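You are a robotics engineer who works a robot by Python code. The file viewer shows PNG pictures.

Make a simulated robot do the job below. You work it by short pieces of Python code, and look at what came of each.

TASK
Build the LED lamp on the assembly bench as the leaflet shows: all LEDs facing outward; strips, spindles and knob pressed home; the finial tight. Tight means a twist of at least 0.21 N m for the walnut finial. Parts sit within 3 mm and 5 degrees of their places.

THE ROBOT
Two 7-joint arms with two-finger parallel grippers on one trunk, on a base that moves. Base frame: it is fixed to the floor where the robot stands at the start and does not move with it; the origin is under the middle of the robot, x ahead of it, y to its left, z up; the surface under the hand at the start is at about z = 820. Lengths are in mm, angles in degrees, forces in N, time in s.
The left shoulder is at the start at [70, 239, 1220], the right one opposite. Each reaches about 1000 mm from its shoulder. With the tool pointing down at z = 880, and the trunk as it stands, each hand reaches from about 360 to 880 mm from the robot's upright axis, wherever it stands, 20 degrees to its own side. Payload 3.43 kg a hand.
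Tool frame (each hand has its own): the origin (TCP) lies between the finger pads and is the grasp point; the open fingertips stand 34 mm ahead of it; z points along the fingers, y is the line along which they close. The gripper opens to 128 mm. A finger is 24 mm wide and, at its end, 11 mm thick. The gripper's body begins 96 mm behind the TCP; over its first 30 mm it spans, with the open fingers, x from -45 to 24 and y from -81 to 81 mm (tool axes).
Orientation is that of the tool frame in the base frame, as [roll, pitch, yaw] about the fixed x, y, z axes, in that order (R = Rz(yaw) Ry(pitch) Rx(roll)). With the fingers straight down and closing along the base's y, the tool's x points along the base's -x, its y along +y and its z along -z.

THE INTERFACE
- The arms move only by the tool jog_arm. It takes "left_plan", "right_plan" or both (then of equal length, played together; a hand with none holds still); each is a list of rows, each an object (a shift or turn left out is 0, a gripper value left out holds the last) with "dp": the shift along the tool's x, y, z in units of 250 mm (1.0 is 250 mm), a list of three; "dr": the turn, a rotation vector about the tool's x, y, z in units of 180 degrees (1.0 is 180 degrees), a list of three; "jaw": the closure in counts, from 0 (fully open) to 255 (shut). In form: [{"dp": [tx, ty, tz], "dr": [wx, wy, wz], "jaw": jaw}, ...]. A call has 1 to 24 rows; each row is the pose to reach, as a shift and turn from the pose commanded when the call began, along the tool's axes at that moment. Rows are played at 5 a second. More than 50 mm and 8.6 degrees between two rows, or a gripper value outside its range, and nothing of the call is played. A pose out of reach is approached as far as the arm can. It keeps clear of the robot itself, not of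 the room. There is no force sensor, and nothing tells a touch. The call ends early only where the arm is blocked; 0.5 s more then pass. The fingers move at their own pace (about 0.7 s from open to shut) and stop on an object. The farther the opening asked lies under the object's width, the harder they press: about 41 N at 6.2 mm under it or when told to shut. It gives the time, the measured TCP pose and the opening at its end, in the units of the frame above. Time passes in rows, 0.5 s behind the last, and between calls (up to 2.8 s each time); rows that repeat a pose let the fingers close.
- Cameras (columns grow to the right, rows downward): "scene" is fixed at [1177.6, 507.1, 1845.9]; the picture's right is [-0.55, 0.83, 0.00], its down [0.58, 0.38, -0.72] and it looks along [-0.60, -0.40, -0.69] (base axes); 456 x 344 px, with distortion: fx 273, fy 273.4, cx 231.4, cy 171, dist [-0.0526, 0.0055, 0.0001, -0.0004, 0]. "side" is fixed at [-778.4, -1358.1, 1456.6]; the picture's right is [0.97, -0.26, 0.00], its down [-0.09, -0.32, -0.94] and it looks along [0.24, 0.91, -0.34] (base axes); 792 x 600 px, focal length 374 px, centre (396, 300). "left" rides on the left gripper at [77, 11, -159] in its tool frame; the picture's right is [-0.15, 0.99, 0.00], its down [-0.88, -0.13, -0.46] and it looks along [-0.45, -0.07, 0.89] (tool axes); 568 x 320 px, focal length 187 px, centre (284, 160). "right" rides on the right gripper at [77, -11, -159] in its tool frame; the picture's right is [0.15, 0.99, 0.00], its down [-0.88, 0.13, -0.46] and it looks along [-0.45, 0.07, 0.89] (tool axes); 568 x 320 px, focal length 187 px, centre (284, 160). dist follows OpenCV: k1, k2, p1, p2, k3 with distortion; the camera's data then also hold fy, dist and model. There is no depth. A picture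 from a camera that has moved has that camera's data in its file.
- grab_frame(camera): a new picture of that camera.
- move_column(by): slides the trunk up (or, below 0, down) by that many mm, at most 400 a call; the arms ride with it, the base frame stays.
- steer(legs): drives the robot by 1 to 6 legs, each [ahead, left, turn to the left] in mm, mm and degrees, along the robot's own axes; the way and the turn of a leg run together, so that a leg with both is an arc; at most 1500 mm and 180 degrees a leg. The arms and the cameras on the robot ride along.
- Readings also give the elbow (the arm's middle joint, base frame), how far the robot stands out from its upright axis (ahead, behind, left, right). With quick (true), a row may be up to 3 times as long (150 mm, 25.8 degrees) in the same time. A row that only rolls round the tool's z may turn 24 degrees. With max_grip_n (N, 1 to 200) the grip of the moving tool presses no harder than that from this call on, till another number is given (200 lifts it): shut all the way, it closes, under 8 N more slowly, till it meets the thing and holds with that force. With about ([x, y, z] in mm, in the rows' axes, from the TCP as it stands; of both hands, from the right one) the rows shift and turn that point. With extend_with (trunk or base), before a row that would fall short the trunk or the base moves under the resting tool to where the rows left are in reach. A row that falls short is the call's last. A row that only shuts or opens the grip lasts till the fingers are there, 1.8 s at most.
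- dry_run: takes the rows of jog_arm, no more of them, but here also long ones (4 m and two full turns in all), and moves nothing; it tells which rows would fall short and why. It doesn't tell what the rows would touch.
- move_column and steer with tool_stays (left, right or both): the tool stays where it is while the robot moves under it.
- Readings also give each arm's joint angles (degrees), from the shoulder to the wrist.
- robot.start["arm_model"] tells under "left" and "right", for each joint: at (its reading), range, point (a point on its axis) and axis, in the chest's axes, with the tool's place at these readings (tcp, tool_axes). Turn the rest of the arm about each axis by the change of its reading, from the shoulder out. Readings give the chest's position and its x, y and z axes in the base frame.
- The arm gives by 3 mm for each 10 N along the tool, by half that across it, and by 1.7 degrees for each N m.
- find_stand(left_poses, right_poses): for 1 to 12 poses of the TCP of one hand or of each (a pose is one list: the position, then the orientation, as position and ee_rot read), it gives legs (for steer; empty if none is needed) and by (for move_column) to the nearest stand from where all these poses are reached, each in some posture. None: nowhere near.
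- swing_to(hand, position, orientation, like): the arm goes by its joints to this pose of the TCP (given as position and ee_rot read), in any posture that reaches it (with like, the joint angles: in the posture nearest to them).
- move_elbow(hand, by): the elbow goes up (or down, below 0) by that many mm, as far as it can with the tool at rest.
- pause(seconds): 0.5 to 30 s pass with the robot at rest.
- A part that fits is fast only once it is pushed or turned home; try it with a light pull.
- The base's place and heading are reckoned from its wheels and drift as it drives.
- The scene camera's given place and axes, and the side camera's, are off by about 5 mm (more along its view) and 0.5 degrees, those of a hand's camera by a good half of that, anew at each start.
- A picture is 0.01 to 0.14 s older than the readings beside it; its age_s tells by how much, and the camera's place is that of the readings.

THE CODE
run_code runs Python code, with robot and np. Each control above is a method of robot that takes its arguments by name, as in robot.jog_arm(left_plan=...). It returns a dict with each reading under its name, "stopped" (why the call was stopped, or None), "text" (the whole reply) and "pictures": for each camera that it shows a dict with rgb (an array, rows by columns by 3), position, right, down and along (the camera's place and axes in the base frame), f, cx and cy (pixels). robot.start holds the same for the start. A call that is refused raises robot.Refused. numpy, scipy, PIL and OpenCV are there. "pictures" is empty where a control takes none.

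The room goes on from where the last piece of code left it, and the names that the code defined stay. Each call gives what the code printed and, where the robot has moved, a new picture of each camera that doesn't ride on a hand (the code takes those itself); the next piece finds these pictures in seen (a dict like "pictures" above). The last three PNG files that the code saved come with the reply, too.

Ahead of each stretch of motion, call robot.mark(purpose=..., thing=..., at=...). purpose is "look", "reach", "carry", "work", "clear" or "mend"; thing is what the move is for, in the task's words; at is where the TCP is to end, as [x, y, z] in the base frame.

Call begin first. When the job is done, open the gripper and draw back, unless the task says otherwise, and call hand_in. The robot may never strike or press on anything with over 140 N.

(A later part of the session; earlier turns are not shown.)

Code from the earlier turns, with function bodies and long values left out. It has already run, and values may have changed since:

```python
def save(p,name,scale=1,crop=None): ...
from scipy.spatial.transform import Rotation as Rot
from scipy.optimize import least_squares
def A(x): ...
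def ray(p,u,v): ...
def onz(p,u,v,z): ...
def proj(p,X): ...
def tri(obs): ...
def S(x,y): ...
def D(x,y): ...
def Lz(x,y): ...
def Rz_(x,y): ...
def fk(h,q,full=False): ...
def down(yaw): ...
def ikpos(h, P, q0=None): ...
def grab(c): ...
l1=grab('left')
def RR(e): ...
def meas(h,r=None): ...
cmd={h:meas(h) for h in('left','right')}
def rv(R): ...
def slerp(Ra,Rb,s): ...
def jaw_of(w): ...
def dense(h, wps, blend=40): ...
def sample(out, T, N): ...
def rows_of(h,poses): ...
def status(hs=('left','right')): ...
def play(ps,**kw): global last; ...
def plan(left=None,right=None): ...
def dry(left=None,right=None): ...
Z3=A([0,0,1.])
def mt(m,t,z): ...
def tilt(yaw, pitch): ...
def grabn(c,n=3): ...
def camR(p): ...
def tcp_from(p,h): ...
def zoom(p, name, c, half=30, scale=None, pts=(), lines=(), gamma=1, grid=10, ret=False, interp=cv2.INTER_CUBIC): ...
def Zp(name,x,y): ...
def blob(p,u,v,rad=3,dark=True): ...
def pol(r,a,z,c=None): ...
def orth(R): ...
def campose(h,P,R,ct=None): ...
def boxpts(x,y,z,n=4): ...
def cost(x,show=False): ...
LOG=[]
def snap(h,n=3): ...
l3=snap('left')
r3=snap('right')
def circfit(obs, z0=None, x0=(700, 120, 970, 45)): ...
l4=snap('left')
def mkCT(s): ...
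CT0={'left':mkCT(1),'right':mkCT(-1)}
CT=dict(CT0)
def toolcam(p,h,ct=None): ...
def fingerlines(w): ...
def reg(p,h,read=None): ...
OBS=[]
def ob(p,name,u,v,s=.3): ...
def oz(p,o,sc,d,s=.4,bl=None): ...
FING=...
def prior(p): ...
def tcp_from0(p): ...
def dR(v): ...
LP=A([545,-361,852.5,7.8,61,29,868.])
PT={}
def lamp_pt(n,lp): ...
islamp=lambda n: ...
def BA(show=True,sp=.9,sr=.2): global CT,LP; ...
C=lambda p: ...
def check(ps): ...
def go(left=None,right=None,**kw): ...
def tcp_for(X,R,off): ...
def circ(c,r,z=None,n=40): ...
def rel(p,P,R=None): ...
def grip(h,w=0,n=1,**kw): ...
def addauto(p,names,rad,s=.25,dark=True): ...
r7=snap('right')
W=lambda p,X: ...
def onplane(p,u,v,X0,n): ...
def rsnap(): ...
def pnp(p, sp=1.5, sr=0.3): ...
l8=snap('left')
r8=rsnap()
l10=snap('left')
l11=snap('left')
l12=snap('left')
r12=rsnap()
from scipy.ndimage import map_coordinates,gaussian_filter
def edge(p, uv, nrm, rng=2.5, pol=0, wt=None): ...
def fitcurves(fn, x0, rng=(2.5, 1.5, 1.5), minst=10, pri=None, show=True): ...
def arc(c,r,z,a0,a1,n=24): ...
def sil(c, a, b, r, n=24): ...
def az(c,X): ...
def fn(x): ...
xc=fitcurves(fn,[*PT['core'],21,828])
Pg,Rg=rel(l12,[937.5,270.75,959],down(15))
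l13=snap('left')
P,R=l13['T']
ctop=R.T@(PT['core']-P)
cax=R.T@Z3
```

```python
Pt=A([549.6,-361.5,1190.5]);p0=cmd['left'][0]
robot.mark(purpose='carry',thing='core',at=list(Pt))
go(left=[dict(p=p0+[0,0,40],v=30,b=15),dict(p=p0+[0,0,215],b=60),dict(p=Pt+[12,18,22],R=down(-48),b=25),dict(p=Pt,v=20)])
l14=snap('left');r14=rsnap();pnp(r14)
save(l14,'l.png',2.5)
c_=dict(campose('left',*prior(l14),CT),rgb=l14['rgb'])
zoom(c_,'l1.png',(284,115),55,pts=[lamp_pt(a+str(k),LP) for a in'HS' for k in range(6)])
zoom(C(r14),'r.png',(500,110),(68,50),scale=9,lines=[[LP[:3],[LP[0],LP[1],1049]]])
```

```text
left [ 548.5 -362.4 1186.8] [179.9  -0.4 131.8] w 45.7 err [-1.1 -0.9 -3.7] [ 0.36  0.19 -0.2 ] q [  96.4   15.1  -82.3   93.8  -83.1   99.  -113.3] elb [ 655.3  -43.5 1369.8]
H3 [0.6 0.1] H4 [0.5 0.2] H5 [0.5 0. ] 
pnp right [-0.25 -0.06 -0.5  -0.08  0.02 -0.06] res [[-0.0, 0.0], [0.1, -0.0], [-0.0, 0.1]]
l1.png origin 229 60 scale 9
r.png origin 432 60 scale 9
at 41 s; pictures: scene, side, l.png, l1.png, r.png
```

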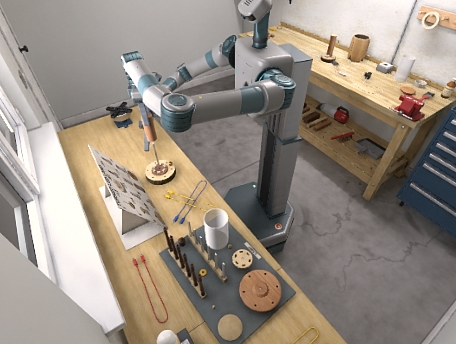

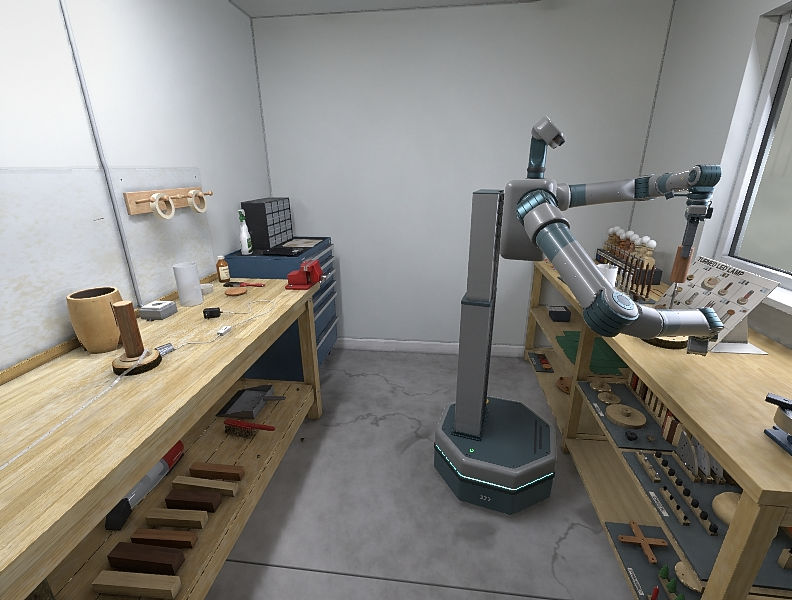

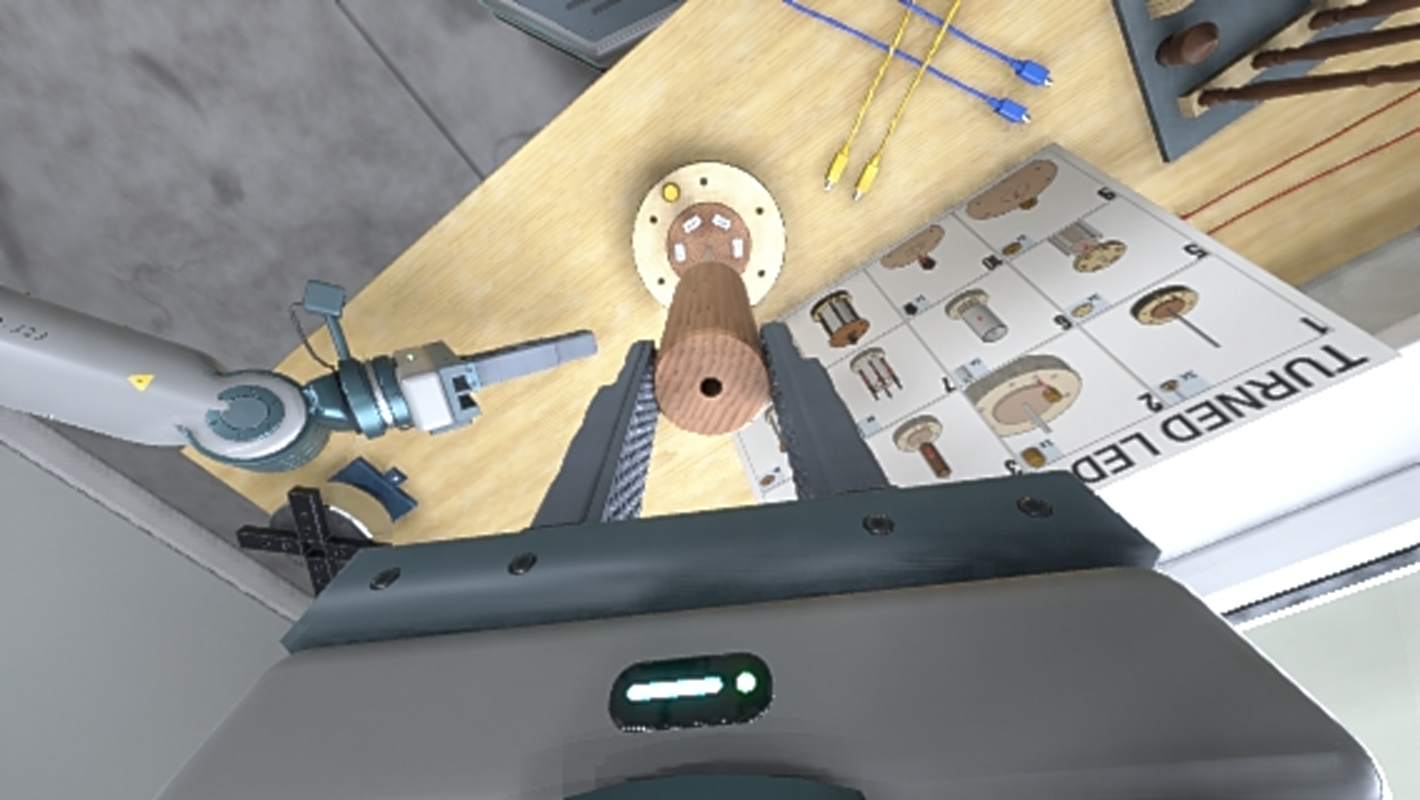

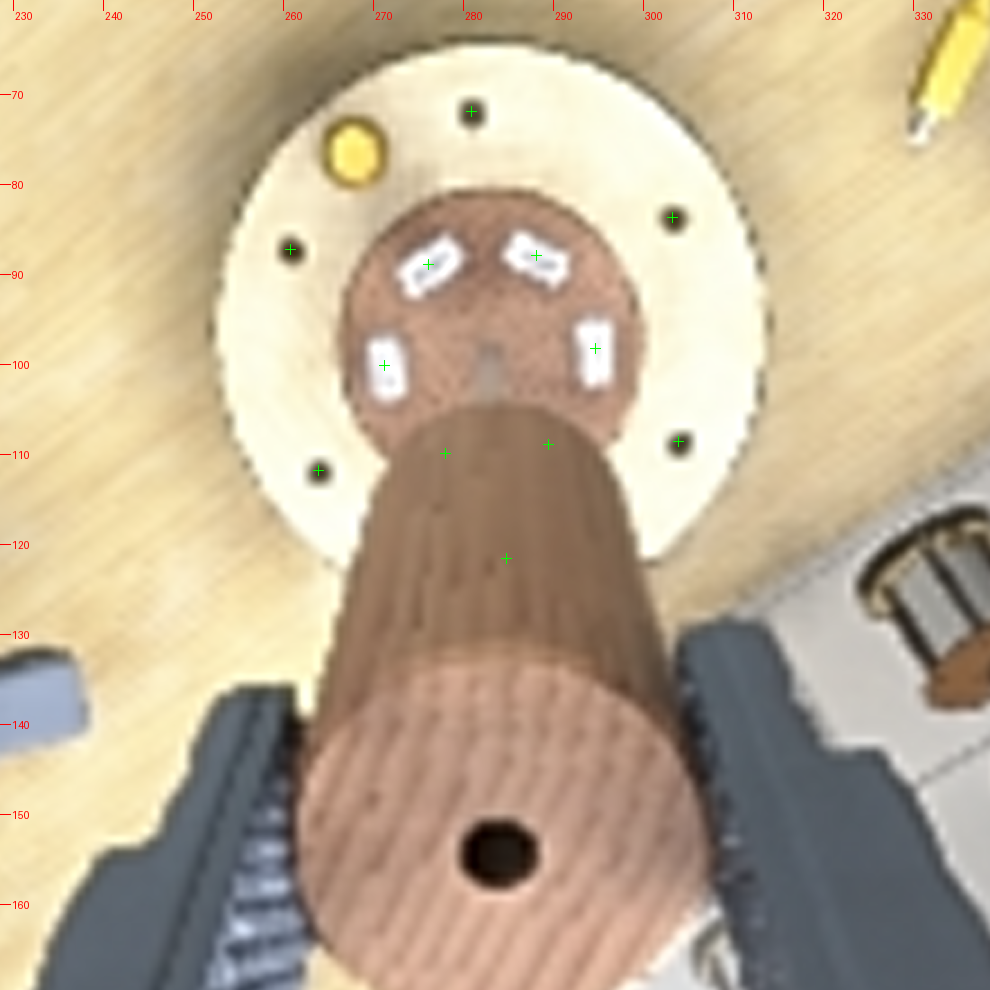

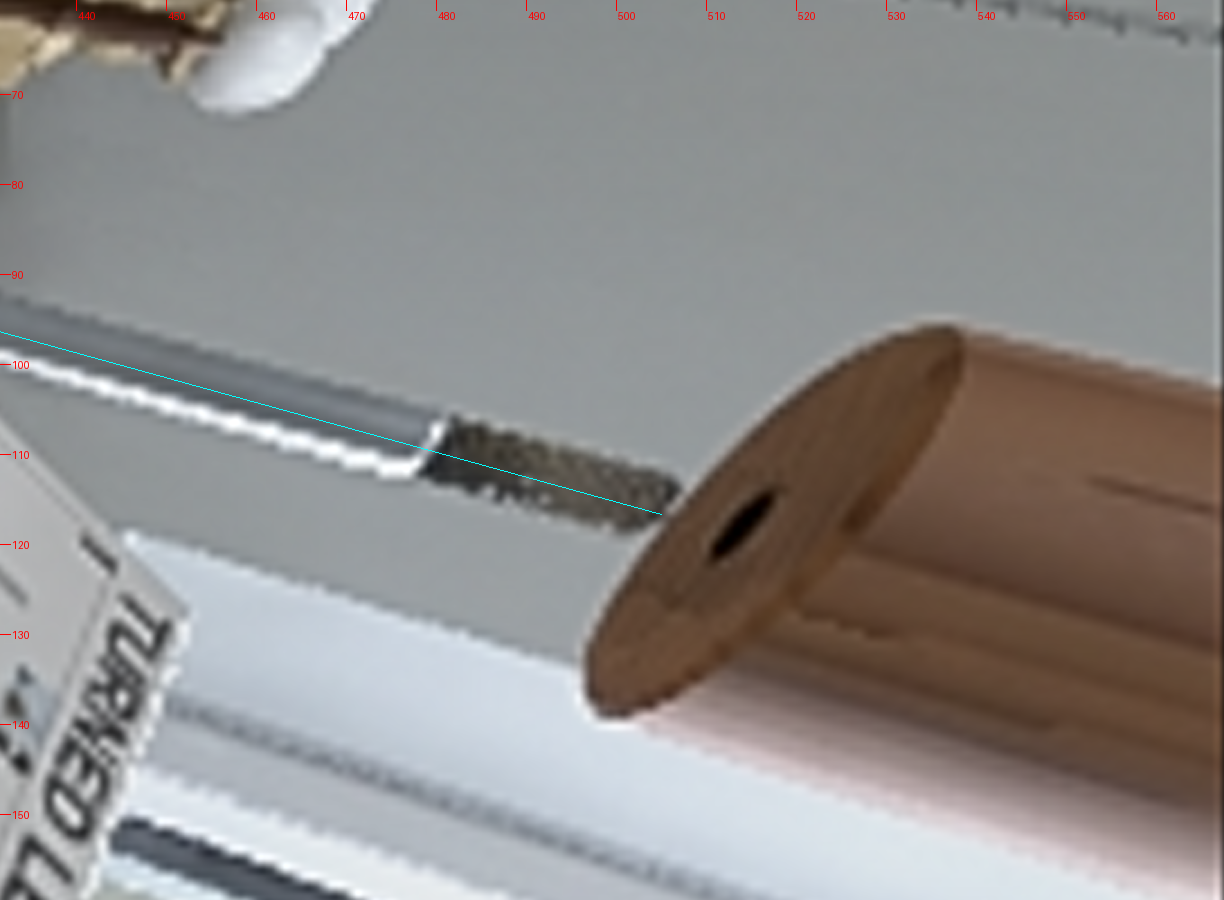

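```python
addauto(l14,['H0','H1','H2','H3','H4'],2.7,.12)
oz(l14,(229,60),9,dict(S2=(430,266),S1=(538,258),S0=(595,351),S3=(386,369)),.3)
oz(l14,(0,0),2.5,dict(leafBL=(1056,144)),.8)
LOBS=[]
def rodobs(p,zs=(1032,1044),r=3.5,s=.15,rng=2):
    c=C(p);a,b=[LP[0],LP[1],zs[0]],[LP[0],LP[1],zs[1]]
    v=c['position']-a;w=np.cross(Z3,v);w/=np.linalg.norm(w)
    x=fitcurves(lambda x:[(c,q) for q in sil(c,a+w*x[0],b+w*x[0],x[1])],[0,r],rng=(rng,1.5))
    z=np.mean(zs);uv=proj(c,[A([LP[0],LP[1],z])+w*x[0],A([LP[0],LP[1],z+1])+w*x[0]]);t=uv[1]-uv[0];t/=np.linalg.norm(t)
    LOBS.append((p['id'],z,uv[0],A([-t[1],t[0]]),s));return x
for p in(r3,r7,r8,r12,r14): rodobs(p)
rodobs(l3,(960,1020),4,.25)
def BA(show=True,sp=.9,sr=.2,only=None):
    global LP,CT
    from collections import Counter
    from scipy.sparse import lil_matrix
    cnt=Counter(o[1] for o in OBS);O=[o for o in OBS if (cnt[o[1]]>1 or islamp(o[1])) and o[0] not in SKIP]
    ids=sorted({o[0] for o in O});names=sorted({o[1] for o in O if not islamp(o[1])});pri={i:prior(LOG[i]) for i in ids}
    X0=[PT[n] if n in PT else tri([(LOG[o[0]],o[2],o[3]) for o in O if o[1]==n])[0] for n in names]
    x0=np.r_[np.zeros(12),LP,np.zeros(6*len(ids)),np.ravel(X0)];n0=19+6*len(ids);ni={n:k for k,n in enumerate(names)}
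    by={i:[o for o in O if o[0]==i] for i in ids};lb={i:[o for o in LOBS if o[0]==i] for i in ids}
    def un(x):
        ct={h:(CT0[h][0]+x[6*k:6*k+3],CT0[h][1]@dR(x[6*k+3:6*k+6])) for k,h in enumerate(('left','right'))}
        Rs=Rot.from_rotvec(np.radians(x[19:n0].reshape(-1,6)[:,3:])).as_matrix()
        po={i:(pri[i][0]+x[19+6*k:22+6*k],Rs[k]@pri[i][1]) for k,i in enumerate(ids)}
        return ct,x[12:19],po,x[n0:].reshape(-1,3)
    def f(x,raw=False):
        ct,lp,po,X=un(x);e=[]
        for i in ids:
            c=campose(LOG[i]['h'],*po[i],ct);Y=[lamp_pt(o[1],lp) if islamp(o[1]) else X[ni[o[1]]] for o in by[i]]
            d=proj(c,Y)-A([o[2:4] for o in by[i]]);e.append(d if raw else (d/A([[o[4]] for o in by[i]])).ravel())
            if not raw: e.append(A([(proj(c,[lp[0],lp[1],o[1]])[0]-o[2])@o[3]/o[4] for o in lb[i]]))
        if raw: return e
        e=np.concatenate(e);e=np.sign(e)*np.sqrt(2*4*(np.sqrt(1+e*e/4)-1))
        fe=[(proj(campose(h,np.zeros(3),np.eye(3),ct),Xf)[0]-[u,v])/.4 for h,Xf,u,v in FING]
        return np.r_[e,np.ravel(fe),x[:12]/np.tile([2.5,2.5,2.5,.35,.35,.3],2),x[19:n0]/np.tile([sp]*3+[sr]*3,len(ids))]
    m=len(f(x0));Sp=np.zeros((m,len(x0)),bool);row=0
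    for k,i in enumerate(ids):
        n=2*len(by[i])+len(lb[i]);Sp[row:row+n,:19]=1;Sp[row:row+n,19+6*k:25+6*k]=1
        for j,o in enumerate(by[i]):
            if o[1] in ni: Sp[row+2*j:row+2*j+2,n0+3*ni[o[1]]:n0+3*ni[o[1]]+3]=1
        row+=n
    Sp[row:row+2*len(FING)+12,:12]=1;row+=2*len(FING)+12
    for j in range(6*len(ids)): Sp[row+j,19+j]=1
    from scipy.optimize._numdiff import approx_derivative,group_columns
    from scipy.sparse import csc_matrix
    Sc=csc_matrix(Sp);g=group_columns(Sc)
    o=least_squares(f,x0,jac=lambda x:approx_derivative(f,x,method='2-point',abs_step=1e-4,sparsity=(Sc,g)).toarray(),max_nfev=20,ftol=1e-5);ct,LP,po,X=un(o.x);CT=ct
    sd=np.sqrt(np.diag(np.linalg.pinv(o.jac.T@o.jac)))
    for i in ids: LOG[i]['T']=po[i];LOG[i]['c']=dict(campose(LOG[i]['h'],*po[i],ct),rgb=LOG[i]['rgb'])
    for n in names: PT[n]=X[ni[n]]
    if show:
        print('cost',o.cost,len(o.fun)-len(x0));print('he',o.x[:12],'\n sd',sd[:12]);print('lamp',LP,sd[12:19])
        for (k,i),e in list(zip(enumerate(ids),f(o.x,True)))[(-4 if show=='short' else 0):]:
            print(i,LOG[i]['h'],o.x[19+6*k:25+6*k],'rms',round(float(np.sqrt((e**2).mean())),2),[(q[1],d.round(1).tolist()) for q,d in zip(by[i],e) if np.abs(d).max()>2.5*q[4]])
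        if show!='short':
            for n in names: print(n,PT[n],sd[n0+3*ni[n]:n0+3*ni[n]+3])
SKIP={l8['id'],l10['id'],l11['id']}
OBS[:]=[o for o in OBS if o[1]!='rodtop']
BA('short')
def frame(u):
    u=A(u)/np.linalg.norm(u);a=np.cross([0,1,0],u);a/=np.linalg.norm(a);return a,np.cross(u,a),u
def ring(c,u,r,a0,a1,n=24):
    a,b,_=frame(u);t=np.radians(np.linspace(a0,a1,n));return A(c)+r*(np.cos(t)[:,None]*a+np.sin(t)[:,None]*b)
def fn(x):
    b=x[:3];u=A([x[3],x[4],128]);t=b+u;cl,cr=C(l14),C(r14);al=az(cl,b);ar=az(cr,b)
    return [(cl,s) for s in sil(cl,b+u*.05,b+u*.6,x[5])]+[(cl,ring(b,u,x[5],al-70,al+70)),(cl,ring(t,u,x[6],0,350)),(cr,ring(b,u,x[6],0,350)),(cr,ring(b,u,x[5],ar+110,ar+250))]+[(cr,s) for s in sil(cr,b+u*.03,b+u*.22,x[5])]
P,R=l14['T'];b0=P+R@A([0,0,131.5]);print('guess',b0,np.degrees(R[:,2]))
x=fitcurves(fn,[*b0,0,0,23,4.3],rng=(3,2,1.5));print('offset to rod',LP[:2]-x[:2],'tilt',np.degrees(x[3:5]/128))
zoom(C(r14),'r.png',(510,115),(45,35),lines=[cv[1] for cv in fn(x)[4:]]+sil(C(r14),[*LP[:2],1026],[*LP[:2],1049],3.5))
zoom(C(l14),'l1.png',(284,130),35,lines=[cv[1] for cv in fn(x)[:4]])
```

```text
H0 [0.1 0.3] H1 [0.1 0.2] H2 [0.  0.2] H3 [0.1 0.2] H4 [0.1 0.2] 
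fit [-0.64  3.5 ] [(24, -0.1, 0.57), (24, 0.01, 0.1)]
fit [-0.68  3.49] [(24, -0.12, 0.63), (24, -0.01, 0.09)]
fit [-0.33  3.52] [(24, -0.12, 0.39), (24, 0.01, 0.11)]
fit [-0.62  3.5 ] [(24, -0.06, 0.58), (24, -0.0, 0.1)]
fit [-0.61  3.44] [(24, -0.02, 0.39), (24, -0.0, 0.1)]
fit [0.03 3.73] [(24, 0.0, 0.03), (24, -0.01, 0.07)]
cost 57.53558037491488 325
he [ 0.92 -1.02 -0.44 -0.23  0.4  -0.08  0.15  1.48  3.05 -0.13  0.19  0.37] 
 sd [0.43 0.44 0.54 0.11 0.1  0.08 0.6  0.52 0.85 0.12 0.12 0.1 ]
lamp [ 548.86 -361.74  853.4     8.07   60.74   29.03  868.25] [0.52 0.37 0.51 0.09 0.1  0.16 0.55]
18 right [ 0.25  0.36 -0.04  0.1   0.05 -0.02] rms 0.05 []
19 left [-0.24 -0.81 -0.02 -0.12  0.02  0.03] rms 0.06 []
20 left [ 0.14  0.32 -0.31  0.01  0.03 -0.03] rms 0.27 []
21 right [-0.15 -0.11 -0.44 -0.02  0.04 -0.03] rms 0.07 []
guess [ 549.09 -360.75 1056.87] [ -0.18   0.28 -57.29]
fit [ 548.88 -359.94 1056.7     0.4    -1.69   22.41    4.17] [(24, -0.53, 0.16), (24, 0.2, 0.12), (24, 0.03, 0.16), (24, 0.01, 0.09), (24, -0.05, 0.38), (24, -0.18, 0.36), (24, 0.23, 0.24), (17, -0.13, 0.13)]
offset to rod [-0.02 -1.8 ] tilt [ 0.18 -0.75]
r.png origin 465 80 scale 11
l1.png origin 249 95 scale 14
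at 41 s; pictures: r.png, l1.png
```

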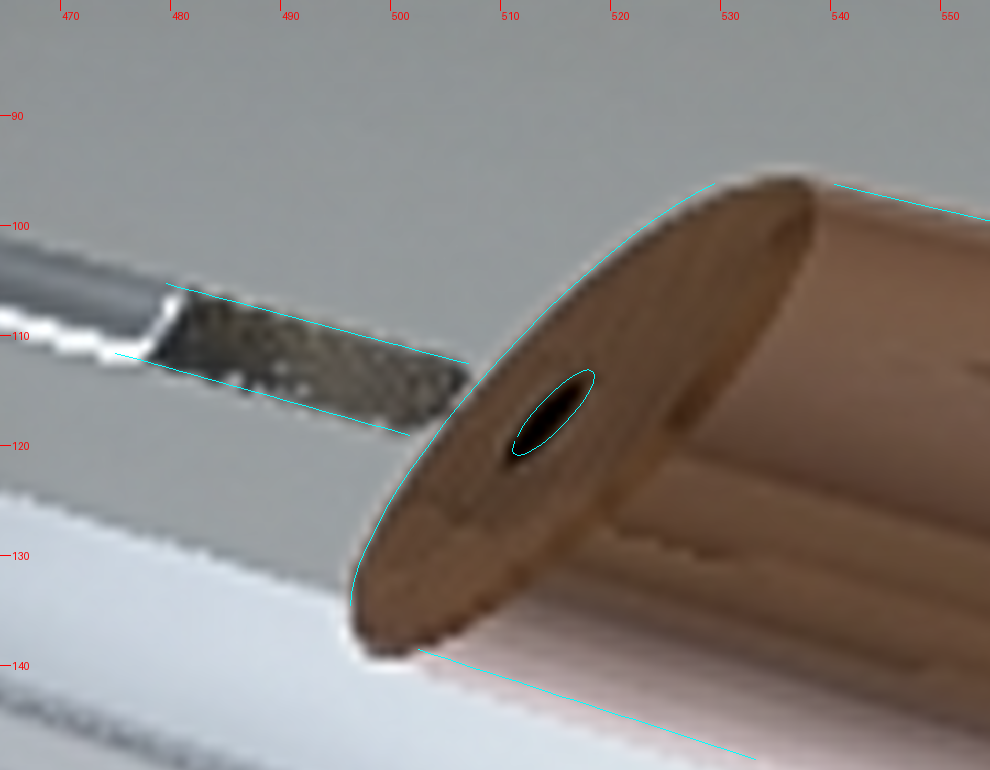

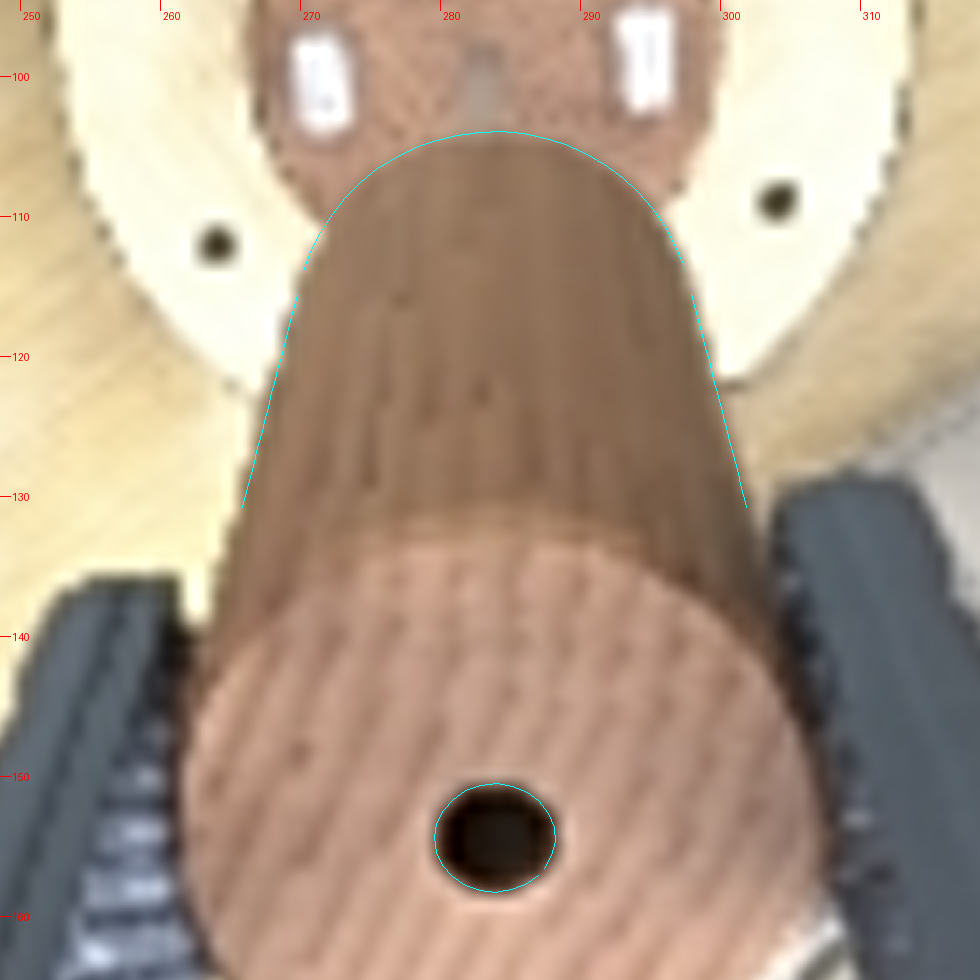

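```python
_,u,v=blob(r14,514.5,117.3,7);print(u,v)
def lateral(c,u,v):
    # signed distance of the ray from the lamp axis, and its direction
    o,d=ray(c,u,v);n=np.cross(Z3,d);n/=np.linalg.norm(n);return (o-[*LP[:2],0])@n,n
e1,n1=lateral(C(r14),u,v);print(e1,n1)
cl=C(l14);w=np.cross(Z3,cl['position']-b0);w/=np.linalg.norm(w);up=-l14['T'][1][:,2]
y=fitcurves(lambda y:[(cl,s) for s in sil(cl,b0+up*4+w*y[0],b0+up*85+w*y[1],y[2])],[0,0,23])
e2=(b0+w*y[0]-[*LP[:2],0])@w;print(e2,w)
d=np.linalg.solve([n1[:2],w[:2]],[e1,e2]);print('core bottom - rod',d)
o,dd=ray(C(r14),u,v);print('z',o+dd*np.linalg.norm(LP[:2]+d-o[:2])/np.linalg.norm(dd[:2]))
_,u2,v2=blob(l14,283.8,154.3,6.5);print('top hole',onz(cl,u2,v2,b0[2]+127.5)[:2]-LP[:2])
```

```text
513.9577586206898 117.92601880877746
0.4882795281392145 [-0.62  0.78  0.  ]
fit [-0.05  0.25 23.04] [(24, -0.05, 0.14), (24, -0.01, 0.26)]
-0.8049262071680647 [-0.82 -0.57  0.  ]
core bottom - rod [0.35 0.91]
z [ 549.22 -360.84 1056.5 ]
top hole [0.4  0.06]
at 41 s; pictures: none, as the robot has not moved
```

```python
p0=cmd['left'][0]+[-.35,-.4,0];R0=dR([-.22,0,0])@cmd['left'][1]
robot.mark(purpose='carry',thing='core',at=[548.9,-361.7,990])
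play({'left':[(p0-[0,0,dz],R0,255) for dz in(2,5,8,11,13)]})
l15=snap('left');addauto(l15,['H0','H1','H2','H3','H4'],2.7,.12);pnp(l15);r15=rsnap();pnp(r15)
print('moved',l15['T'][0]-l14['T'][0])
zoom(C(r15),'r.png',(500,115),(55,35),lines=sil(C(r15),[*LP[:2],1026],[*LP[:2],1049],3.3))
```

```text
left [ 549.9 -362.3 1175.6] [179.9  -0.4 131.8] w 45.7 err [ 0.65 -0.4  -1.9 ] [ 0.58  0.19 -0.2 ] q [  95.5   15.2  -82.8   94.2  -84.    98.3 -113.2] elb [ 658.7  -46.  1362.4]
H0 [-0.2  0.6] H1 [-0.3  0.5] H2 [-0.3  0.7] H3 [-0.3  0.8] H4 [-0.2  0.6] 
pnp left [-0.14  0.77 -0.38  0.13  0.02 -0.14] res [[-0.0, -0.0], [-0.0, 0.0], [0.0, -0.0], [0.0, -0.1], [0.0, 0.1]]
H3 [0.4 0.2] H4 [0.2 0.3] H5 [ 0.3 -0.1] 
pnp right [-0.37  0.18 -0.29 -0.1  -0.05 -0.11] res [[-0.1, 0.0], [0.1, -0.1], [-0.0, 0.1]]
moved [ -0.    -0.34 -11.93]
r.png origin 445 80 scale 9
at 42 s; pictures: scene, side, r.png
```

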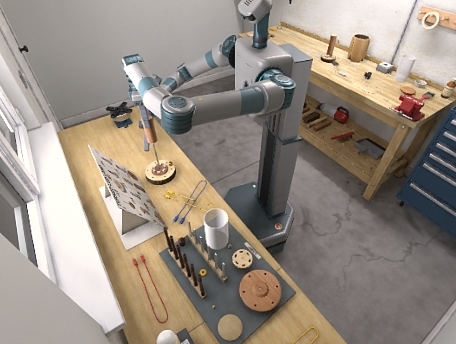

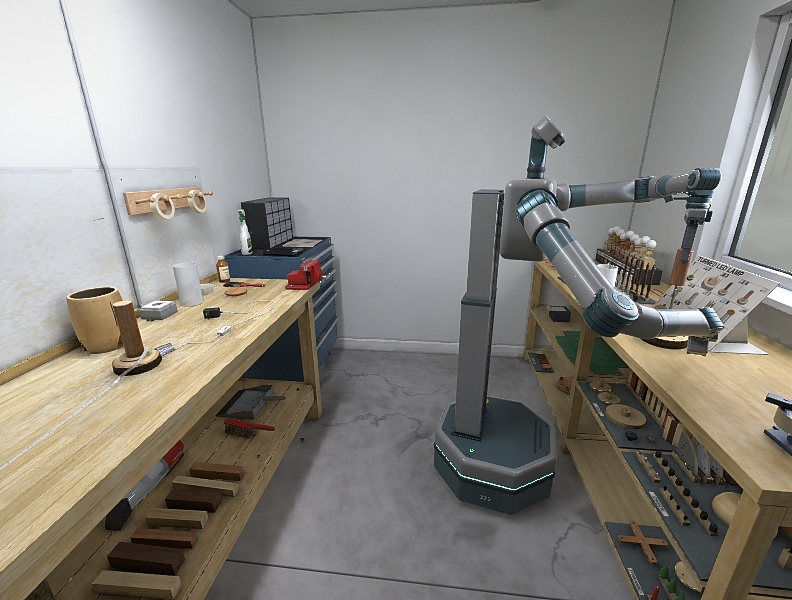

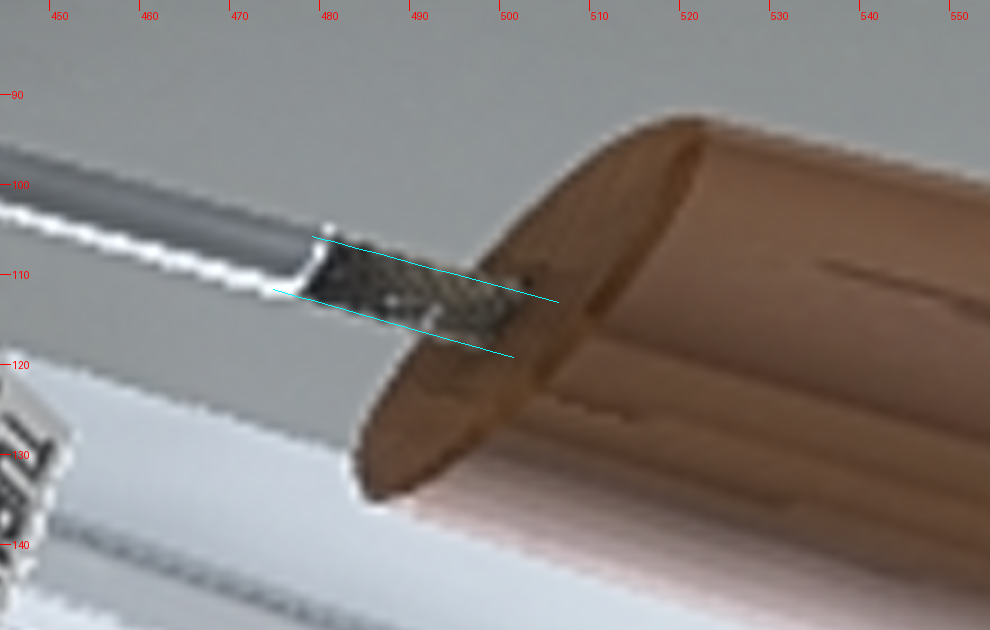

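```python
p0=cmd['left'][0]
go(left=[dict(p=p0-[0,0,27],v=8)])
e=meas('left')[0]-cmd['left'][0]
if e[2]<1:
    go(left=[dict(p=p0-[0,0,170],v=22),dict(p=p0-[0,0,184],v=7,b=3)])
l16=snap('left');addauto(l16,['H1','H2','H3'],4,.15);pnp(l16);r16=rsnap();pnp(r16)
print('bottom',W(l16,(0,0,131.5)))
zoom(C(r16),'r.png',(350,65),(60,60),scale=9,gamma=.7)
zoom(C(l16),'l.png',(284,125),55,gamma=.8)
```

```text
left [ 548.3 -362.5 1157.5] [179.9  -0.1 131.7] w 45.7 err [-0.95 -0.6   7.  ] [ 0.36 -0.01 -0.3 ] q [  94.    15.3  -83.6   94.8  -85.6   97.1 -113. ] elb [ 658.6  -44.8 1354.9]
H1 [-0.3  0.5] H2 [-0.3  0.7] H3 [0.2 0.7] 
pnp left [-0.25  0.59  1.05  0.14  0.07 -0.23] res [[0.1, 0.0], [0.1, 0.0], [-0.2, -0.0]]
H3 [-0.3  0.5] H4 [-0.1  0.2] H5 [-0.2  0.2] 
pnp right [-0.57 -0.12  0.35  0.05  0.02  0.08] res [[0.0, -0.0], [-0.0, 0.1], [0.0, -0.0]]
bottom [ 548.28 -361.15 1025.1 ]
r.png origin 290 5 scale 9
l.png origin 229 70 scale 9
at 43 s; pictures: scene, side, r.png, l.png
```

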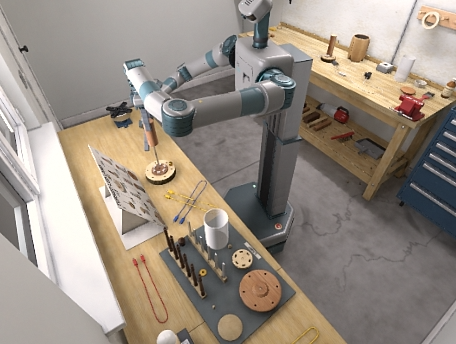

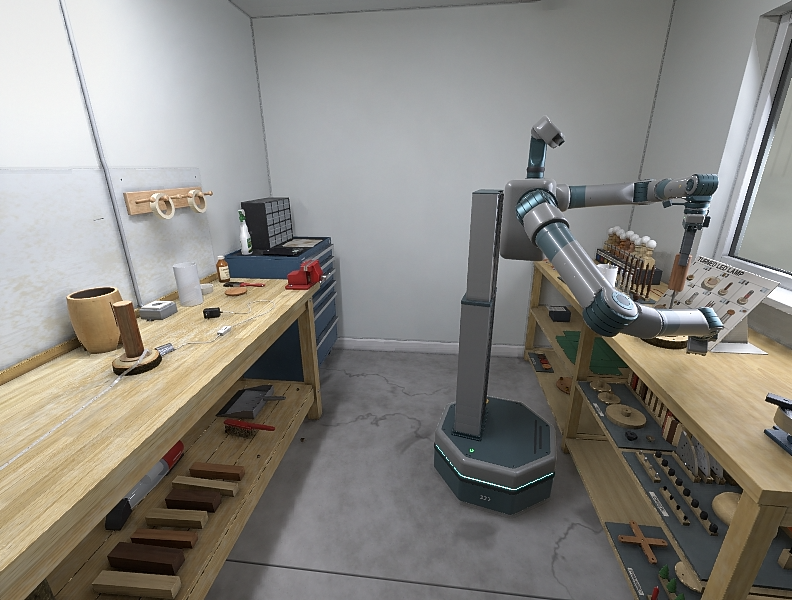

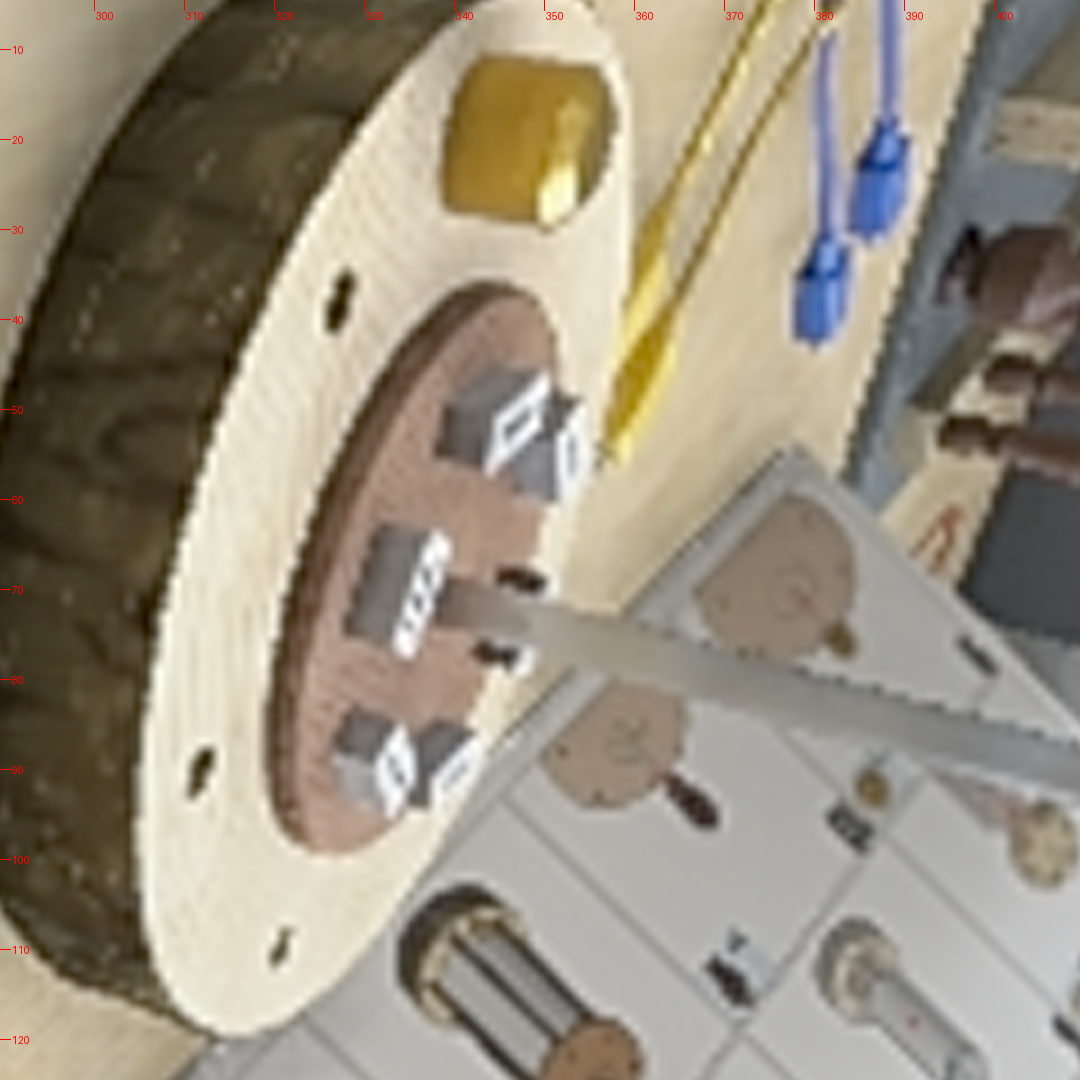

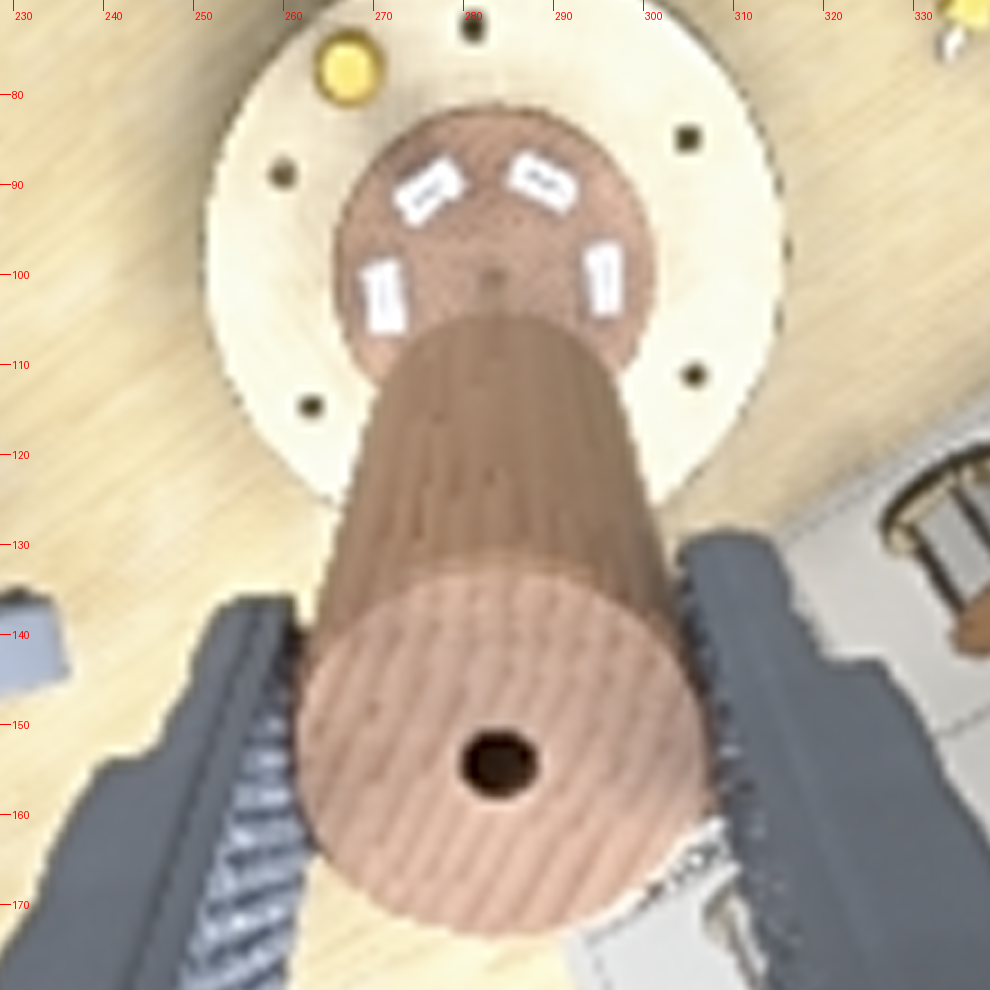

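```python
addauto(l16,['H0','H4'],2.7,.12);OBS[:]=[o for o in OBS if not(o[0]==l16['id'] and o[1] in('H1','H2','H3'))];addauto(l16,['H1','H2','H3'],2.7,.12);pnp(l16)
def cyl_off(c,b,up,z0,z1,r):
    w=np.cross(Z3,c['position']-b);w/=np.linalg.norm(w)
    y=fitcurves(lambda y:[(c,s) for s in sil(c,b+up*z0+w*y[0],b+up*z1+w*y[1],y[2])],[0,0,r],rng=(2,1.5))
    return w,(b+up*z0+w*y[0]-LP[:3])@w,(b+up*z1+w*y[1]-LP[:3])@w
b0=W(l16,(0,0,131.5));up=-l16['T'][1][:,2]
print('left',cyl_off(C(l16),b0,up,4,85,23));print('right',cyl_off(C(r16),b0,up,4,50,23));print('rod',cyl_off(C(r16),A([*LP[:2],970]),Z3,0,35,3.9))
print('r14 right',cyl_off(C(r14),W(l14,(0,0,131.5)),up,4,28,23));print('r14 rod',cyl_off(C(r14),A([*LP[:2],970]),Z3,0,35,3.9))
zoom(C(r16),'r.png',(485,110),(55,35),lines=sil(C(r16),[*LP[:2],970],[*LP[:2],1025],4)+[circ(LP,23,1025),circ(LP,4.4,1025)],gamma=.7)
```

```text
H0 [-0.1 -0.2] H4 [-0.1 -0.2] 
H1 [-0.1 -0. ] H2 [-0.1 -0. ] H3 [0.2 0. ] 
pnp left [-0.32  0.7   1.95  0.12  0.05 -0.2 ] res [[-0.0, 0.1], [0.1, 0.1], [0.0, -0.0], [0.1, -0.0], [-0.2, -0.1]]
fit [-0.08  0.25 23.03] [(24, 0.01, 0.11), (24, 0.02, 0.23)]
left (array([-0.82, -0.57,  0.  ]), np.float64(0.0188001926354275), np.float64(0.4396993647200051))
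fit [-0.48 -0.49 22.52] [(24, 0.13, 0.7), (24, 0.01, 0.15)]
right (array([ 0.62, -0.78,  0.  ]), np.float64(-1.357320597334774), np.float64(-1.258629333361903))
fit [-0.8  -0.68  3.19] [(24, -0.0, 0.31), (24, 0.01, 0.13)]
rod (array([ 0.62, -0.78,  0.  ]), np.float64(-0.7974066085054168), np.float64(-0.6832156319517353))
fit [-0.77 -0.57 22.24] [(24, -0.01, 0.17), (17, 0.0, 0.12)]
r14 right (array([ 0.62, -0.78,  0.  ]), np.float64(-1.3900372501114875), np.float64(-1.146093514365602))
fit [-0.88 -0.71  3.17] [(24, -0.03, 0.14), (24, -0.02, 0.16)]
r14 rod (array([ 0.62, -0.78,  0.  ]), np.float64(-0.8830462689781179), np.float64(-0.7137466041497182))
r.png origin 430 75 scale 9
at 43 s; pictures: r.png
```

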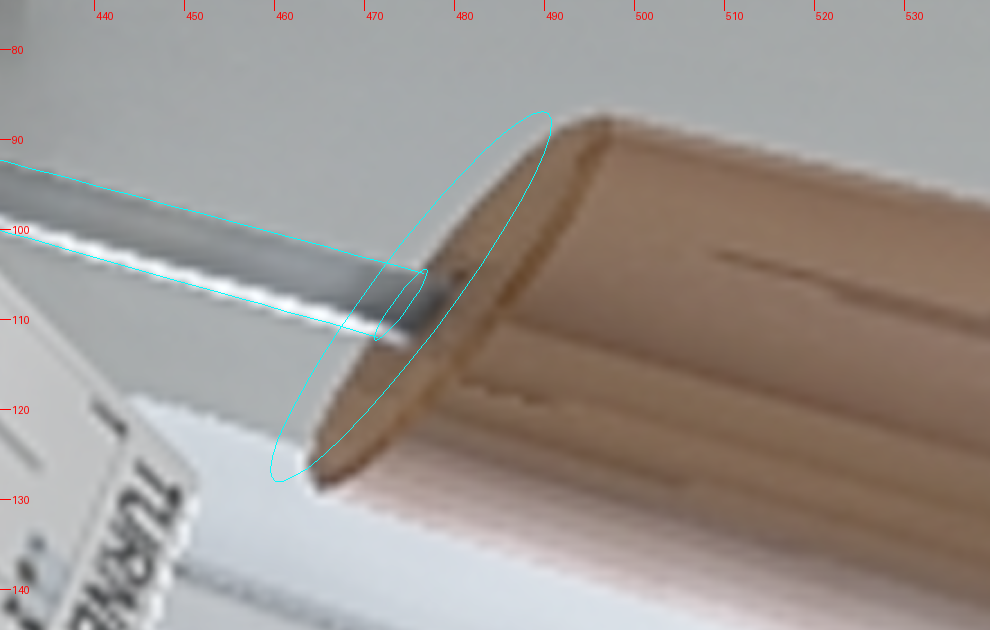

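```python
p0=cmd['left'][0]+[.55,-.65,0];R0=cmd['left'][1]
robot.mark(purpose='mend',thing='core',at=list(p0))
play({'left':[(p0+[0,0,dz],R0,255) for dz in(6,11,11,8,5,2)]})
e=meas('left')[0]-cmd['left'][0]
l17=snap('left');addauto(l17,['H0','H1','H2','H3','H4'],2.7,.12);pnp(l17);r17=rsnap();pnp(r17);print(W(l17,(0,0,131.5)))
zoom(C(r17),'r.png',(485,110),(55,35),lines=sil(C(r17),[*LP[:2],970],[*LP[:2],1025],4)+[circ(LP,23,1028.5)],gamma=.7)
```

```text
left [ 550.3 -363.  1150.7] [179.9  -0.1 131.6] w 45.4 err [ 0.5  -0.45 -1.8 ] [ 0.36 -0.01 -0.4 ] q [  93.5   15.4  -83.8   95.   -86.1   96.8 -112.9] elb [ 659.3  -45.8 1347.5]
H0 [0.1 0.6] H1 [-0.1  0.7] H2 [-0.   0.8] H3 [0.1 0.8] H4 [0.1 0.7] 
pnp left [-0.47  0.58  0.38  0.14  0.1  -0.16] res [[-0.1, 0.0], [0.1, -0.0], [-0.0, 0.0], [-0.0, -0.0], [0.0, 0.0]]
H3 [-0.1  0.6] H4 [-0.2  0.5] H5 [-0.1  0.2] 
pnp right [-0.5   0.46  0.02 -0.04 -0.04 -0.04] res [[-0.0, -0.0], [0.1, -0.1], [-0.0, 0.1]]
[ 549.28 -361.76 1020.85]
r.png origin 430 75 scale 9
at 45 s; pictures: scene, side, r.png
```

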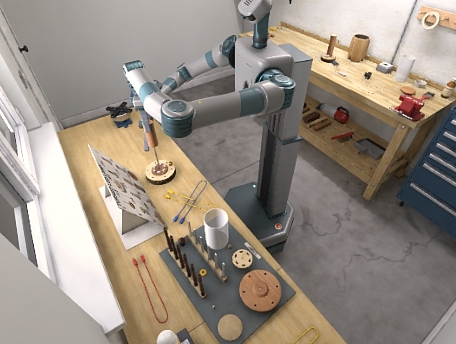

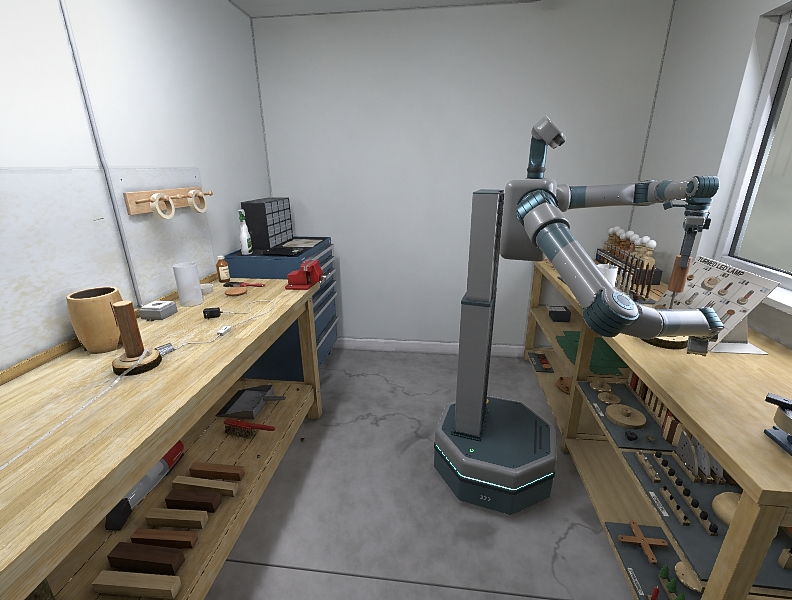

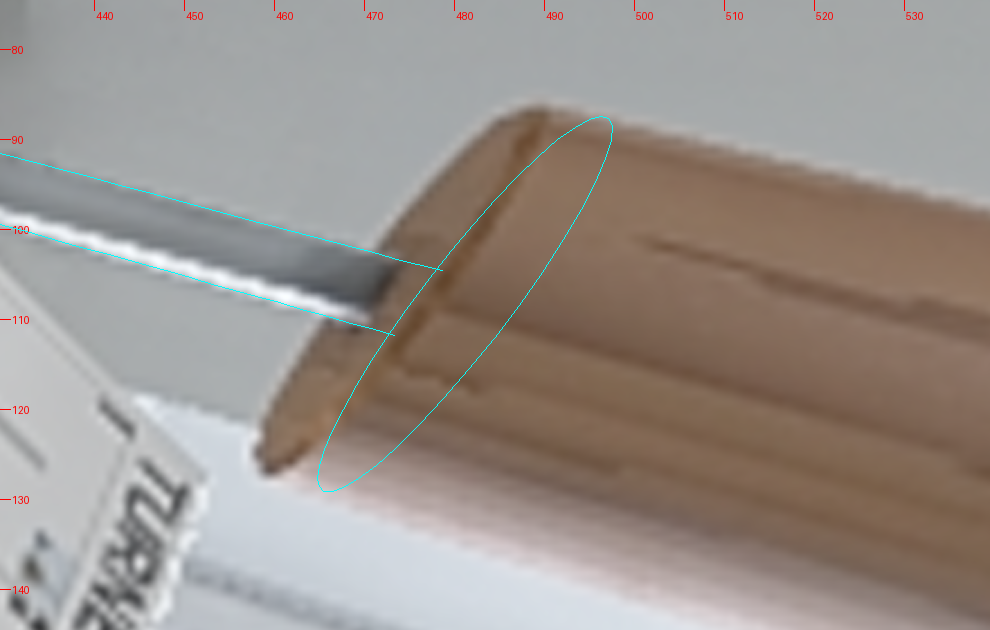

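```python
p0=cmd['left'][0]
robot.mark(purpose='carry',thing='core',at=list(p0-[0,0,165]))
go(left=[dict(p=p0-[0,0,150],v=18,b=5),dict(p=p0-[0,0,166],v=6)])
l18=snap('left');addauto(l18,['H1','H2','H3'],4,.12);pnp(l18);r18=rsnap();pnp(r18)
print('bottom',W(l18,(0,0,131.5)))
zoom(C(r18),'r.png',(350,65),(60,60),scale=9,gamma=.7,lines=[circ(LP,23,858),circ(LP,42.5,858),circ(LP,42.5,853.4)])
zoom(C(l18),'l.png',(284,125),55,gamma=.8)
```

```text
left [ 549.2 -362.7  988.4] [180.    0.1 131.9] w 45.4 err [-0.6  -0.15  1.9 ] [ 0.15 -0.07 -0.1 ] q [  81.2   15.4  -92.3   94.3  -99.2   86.  -113.6] elb [ 657.1  -42.7 1255. ]
H1 [-0.   0.7] H2 [0.3 0.7] H3 [0.5 0.3] 
pnp left [-0.49  0.6   1.56  0.04  0.11  0.18] res [[0.0, -0.0], [0.0, -0.0], [-0.0, 0.0]]
H3 [0.6 0.4] H4 [0.4 0.4] H5 [0.  0.4] 
pnp right [ 0.09  0.26 -0.66 -0.08 -0.13  0.14] res [[-0.0, 0.0], [-0.0, -0.0], [0.1, -0.0]]
bottom [ 548.79 -361.83  858.7 ]
r.png origin 290 5 scale 9
l.png origin 229 70 scale 9
at 48 s; pictures: scene, side, r.png, l.png
```

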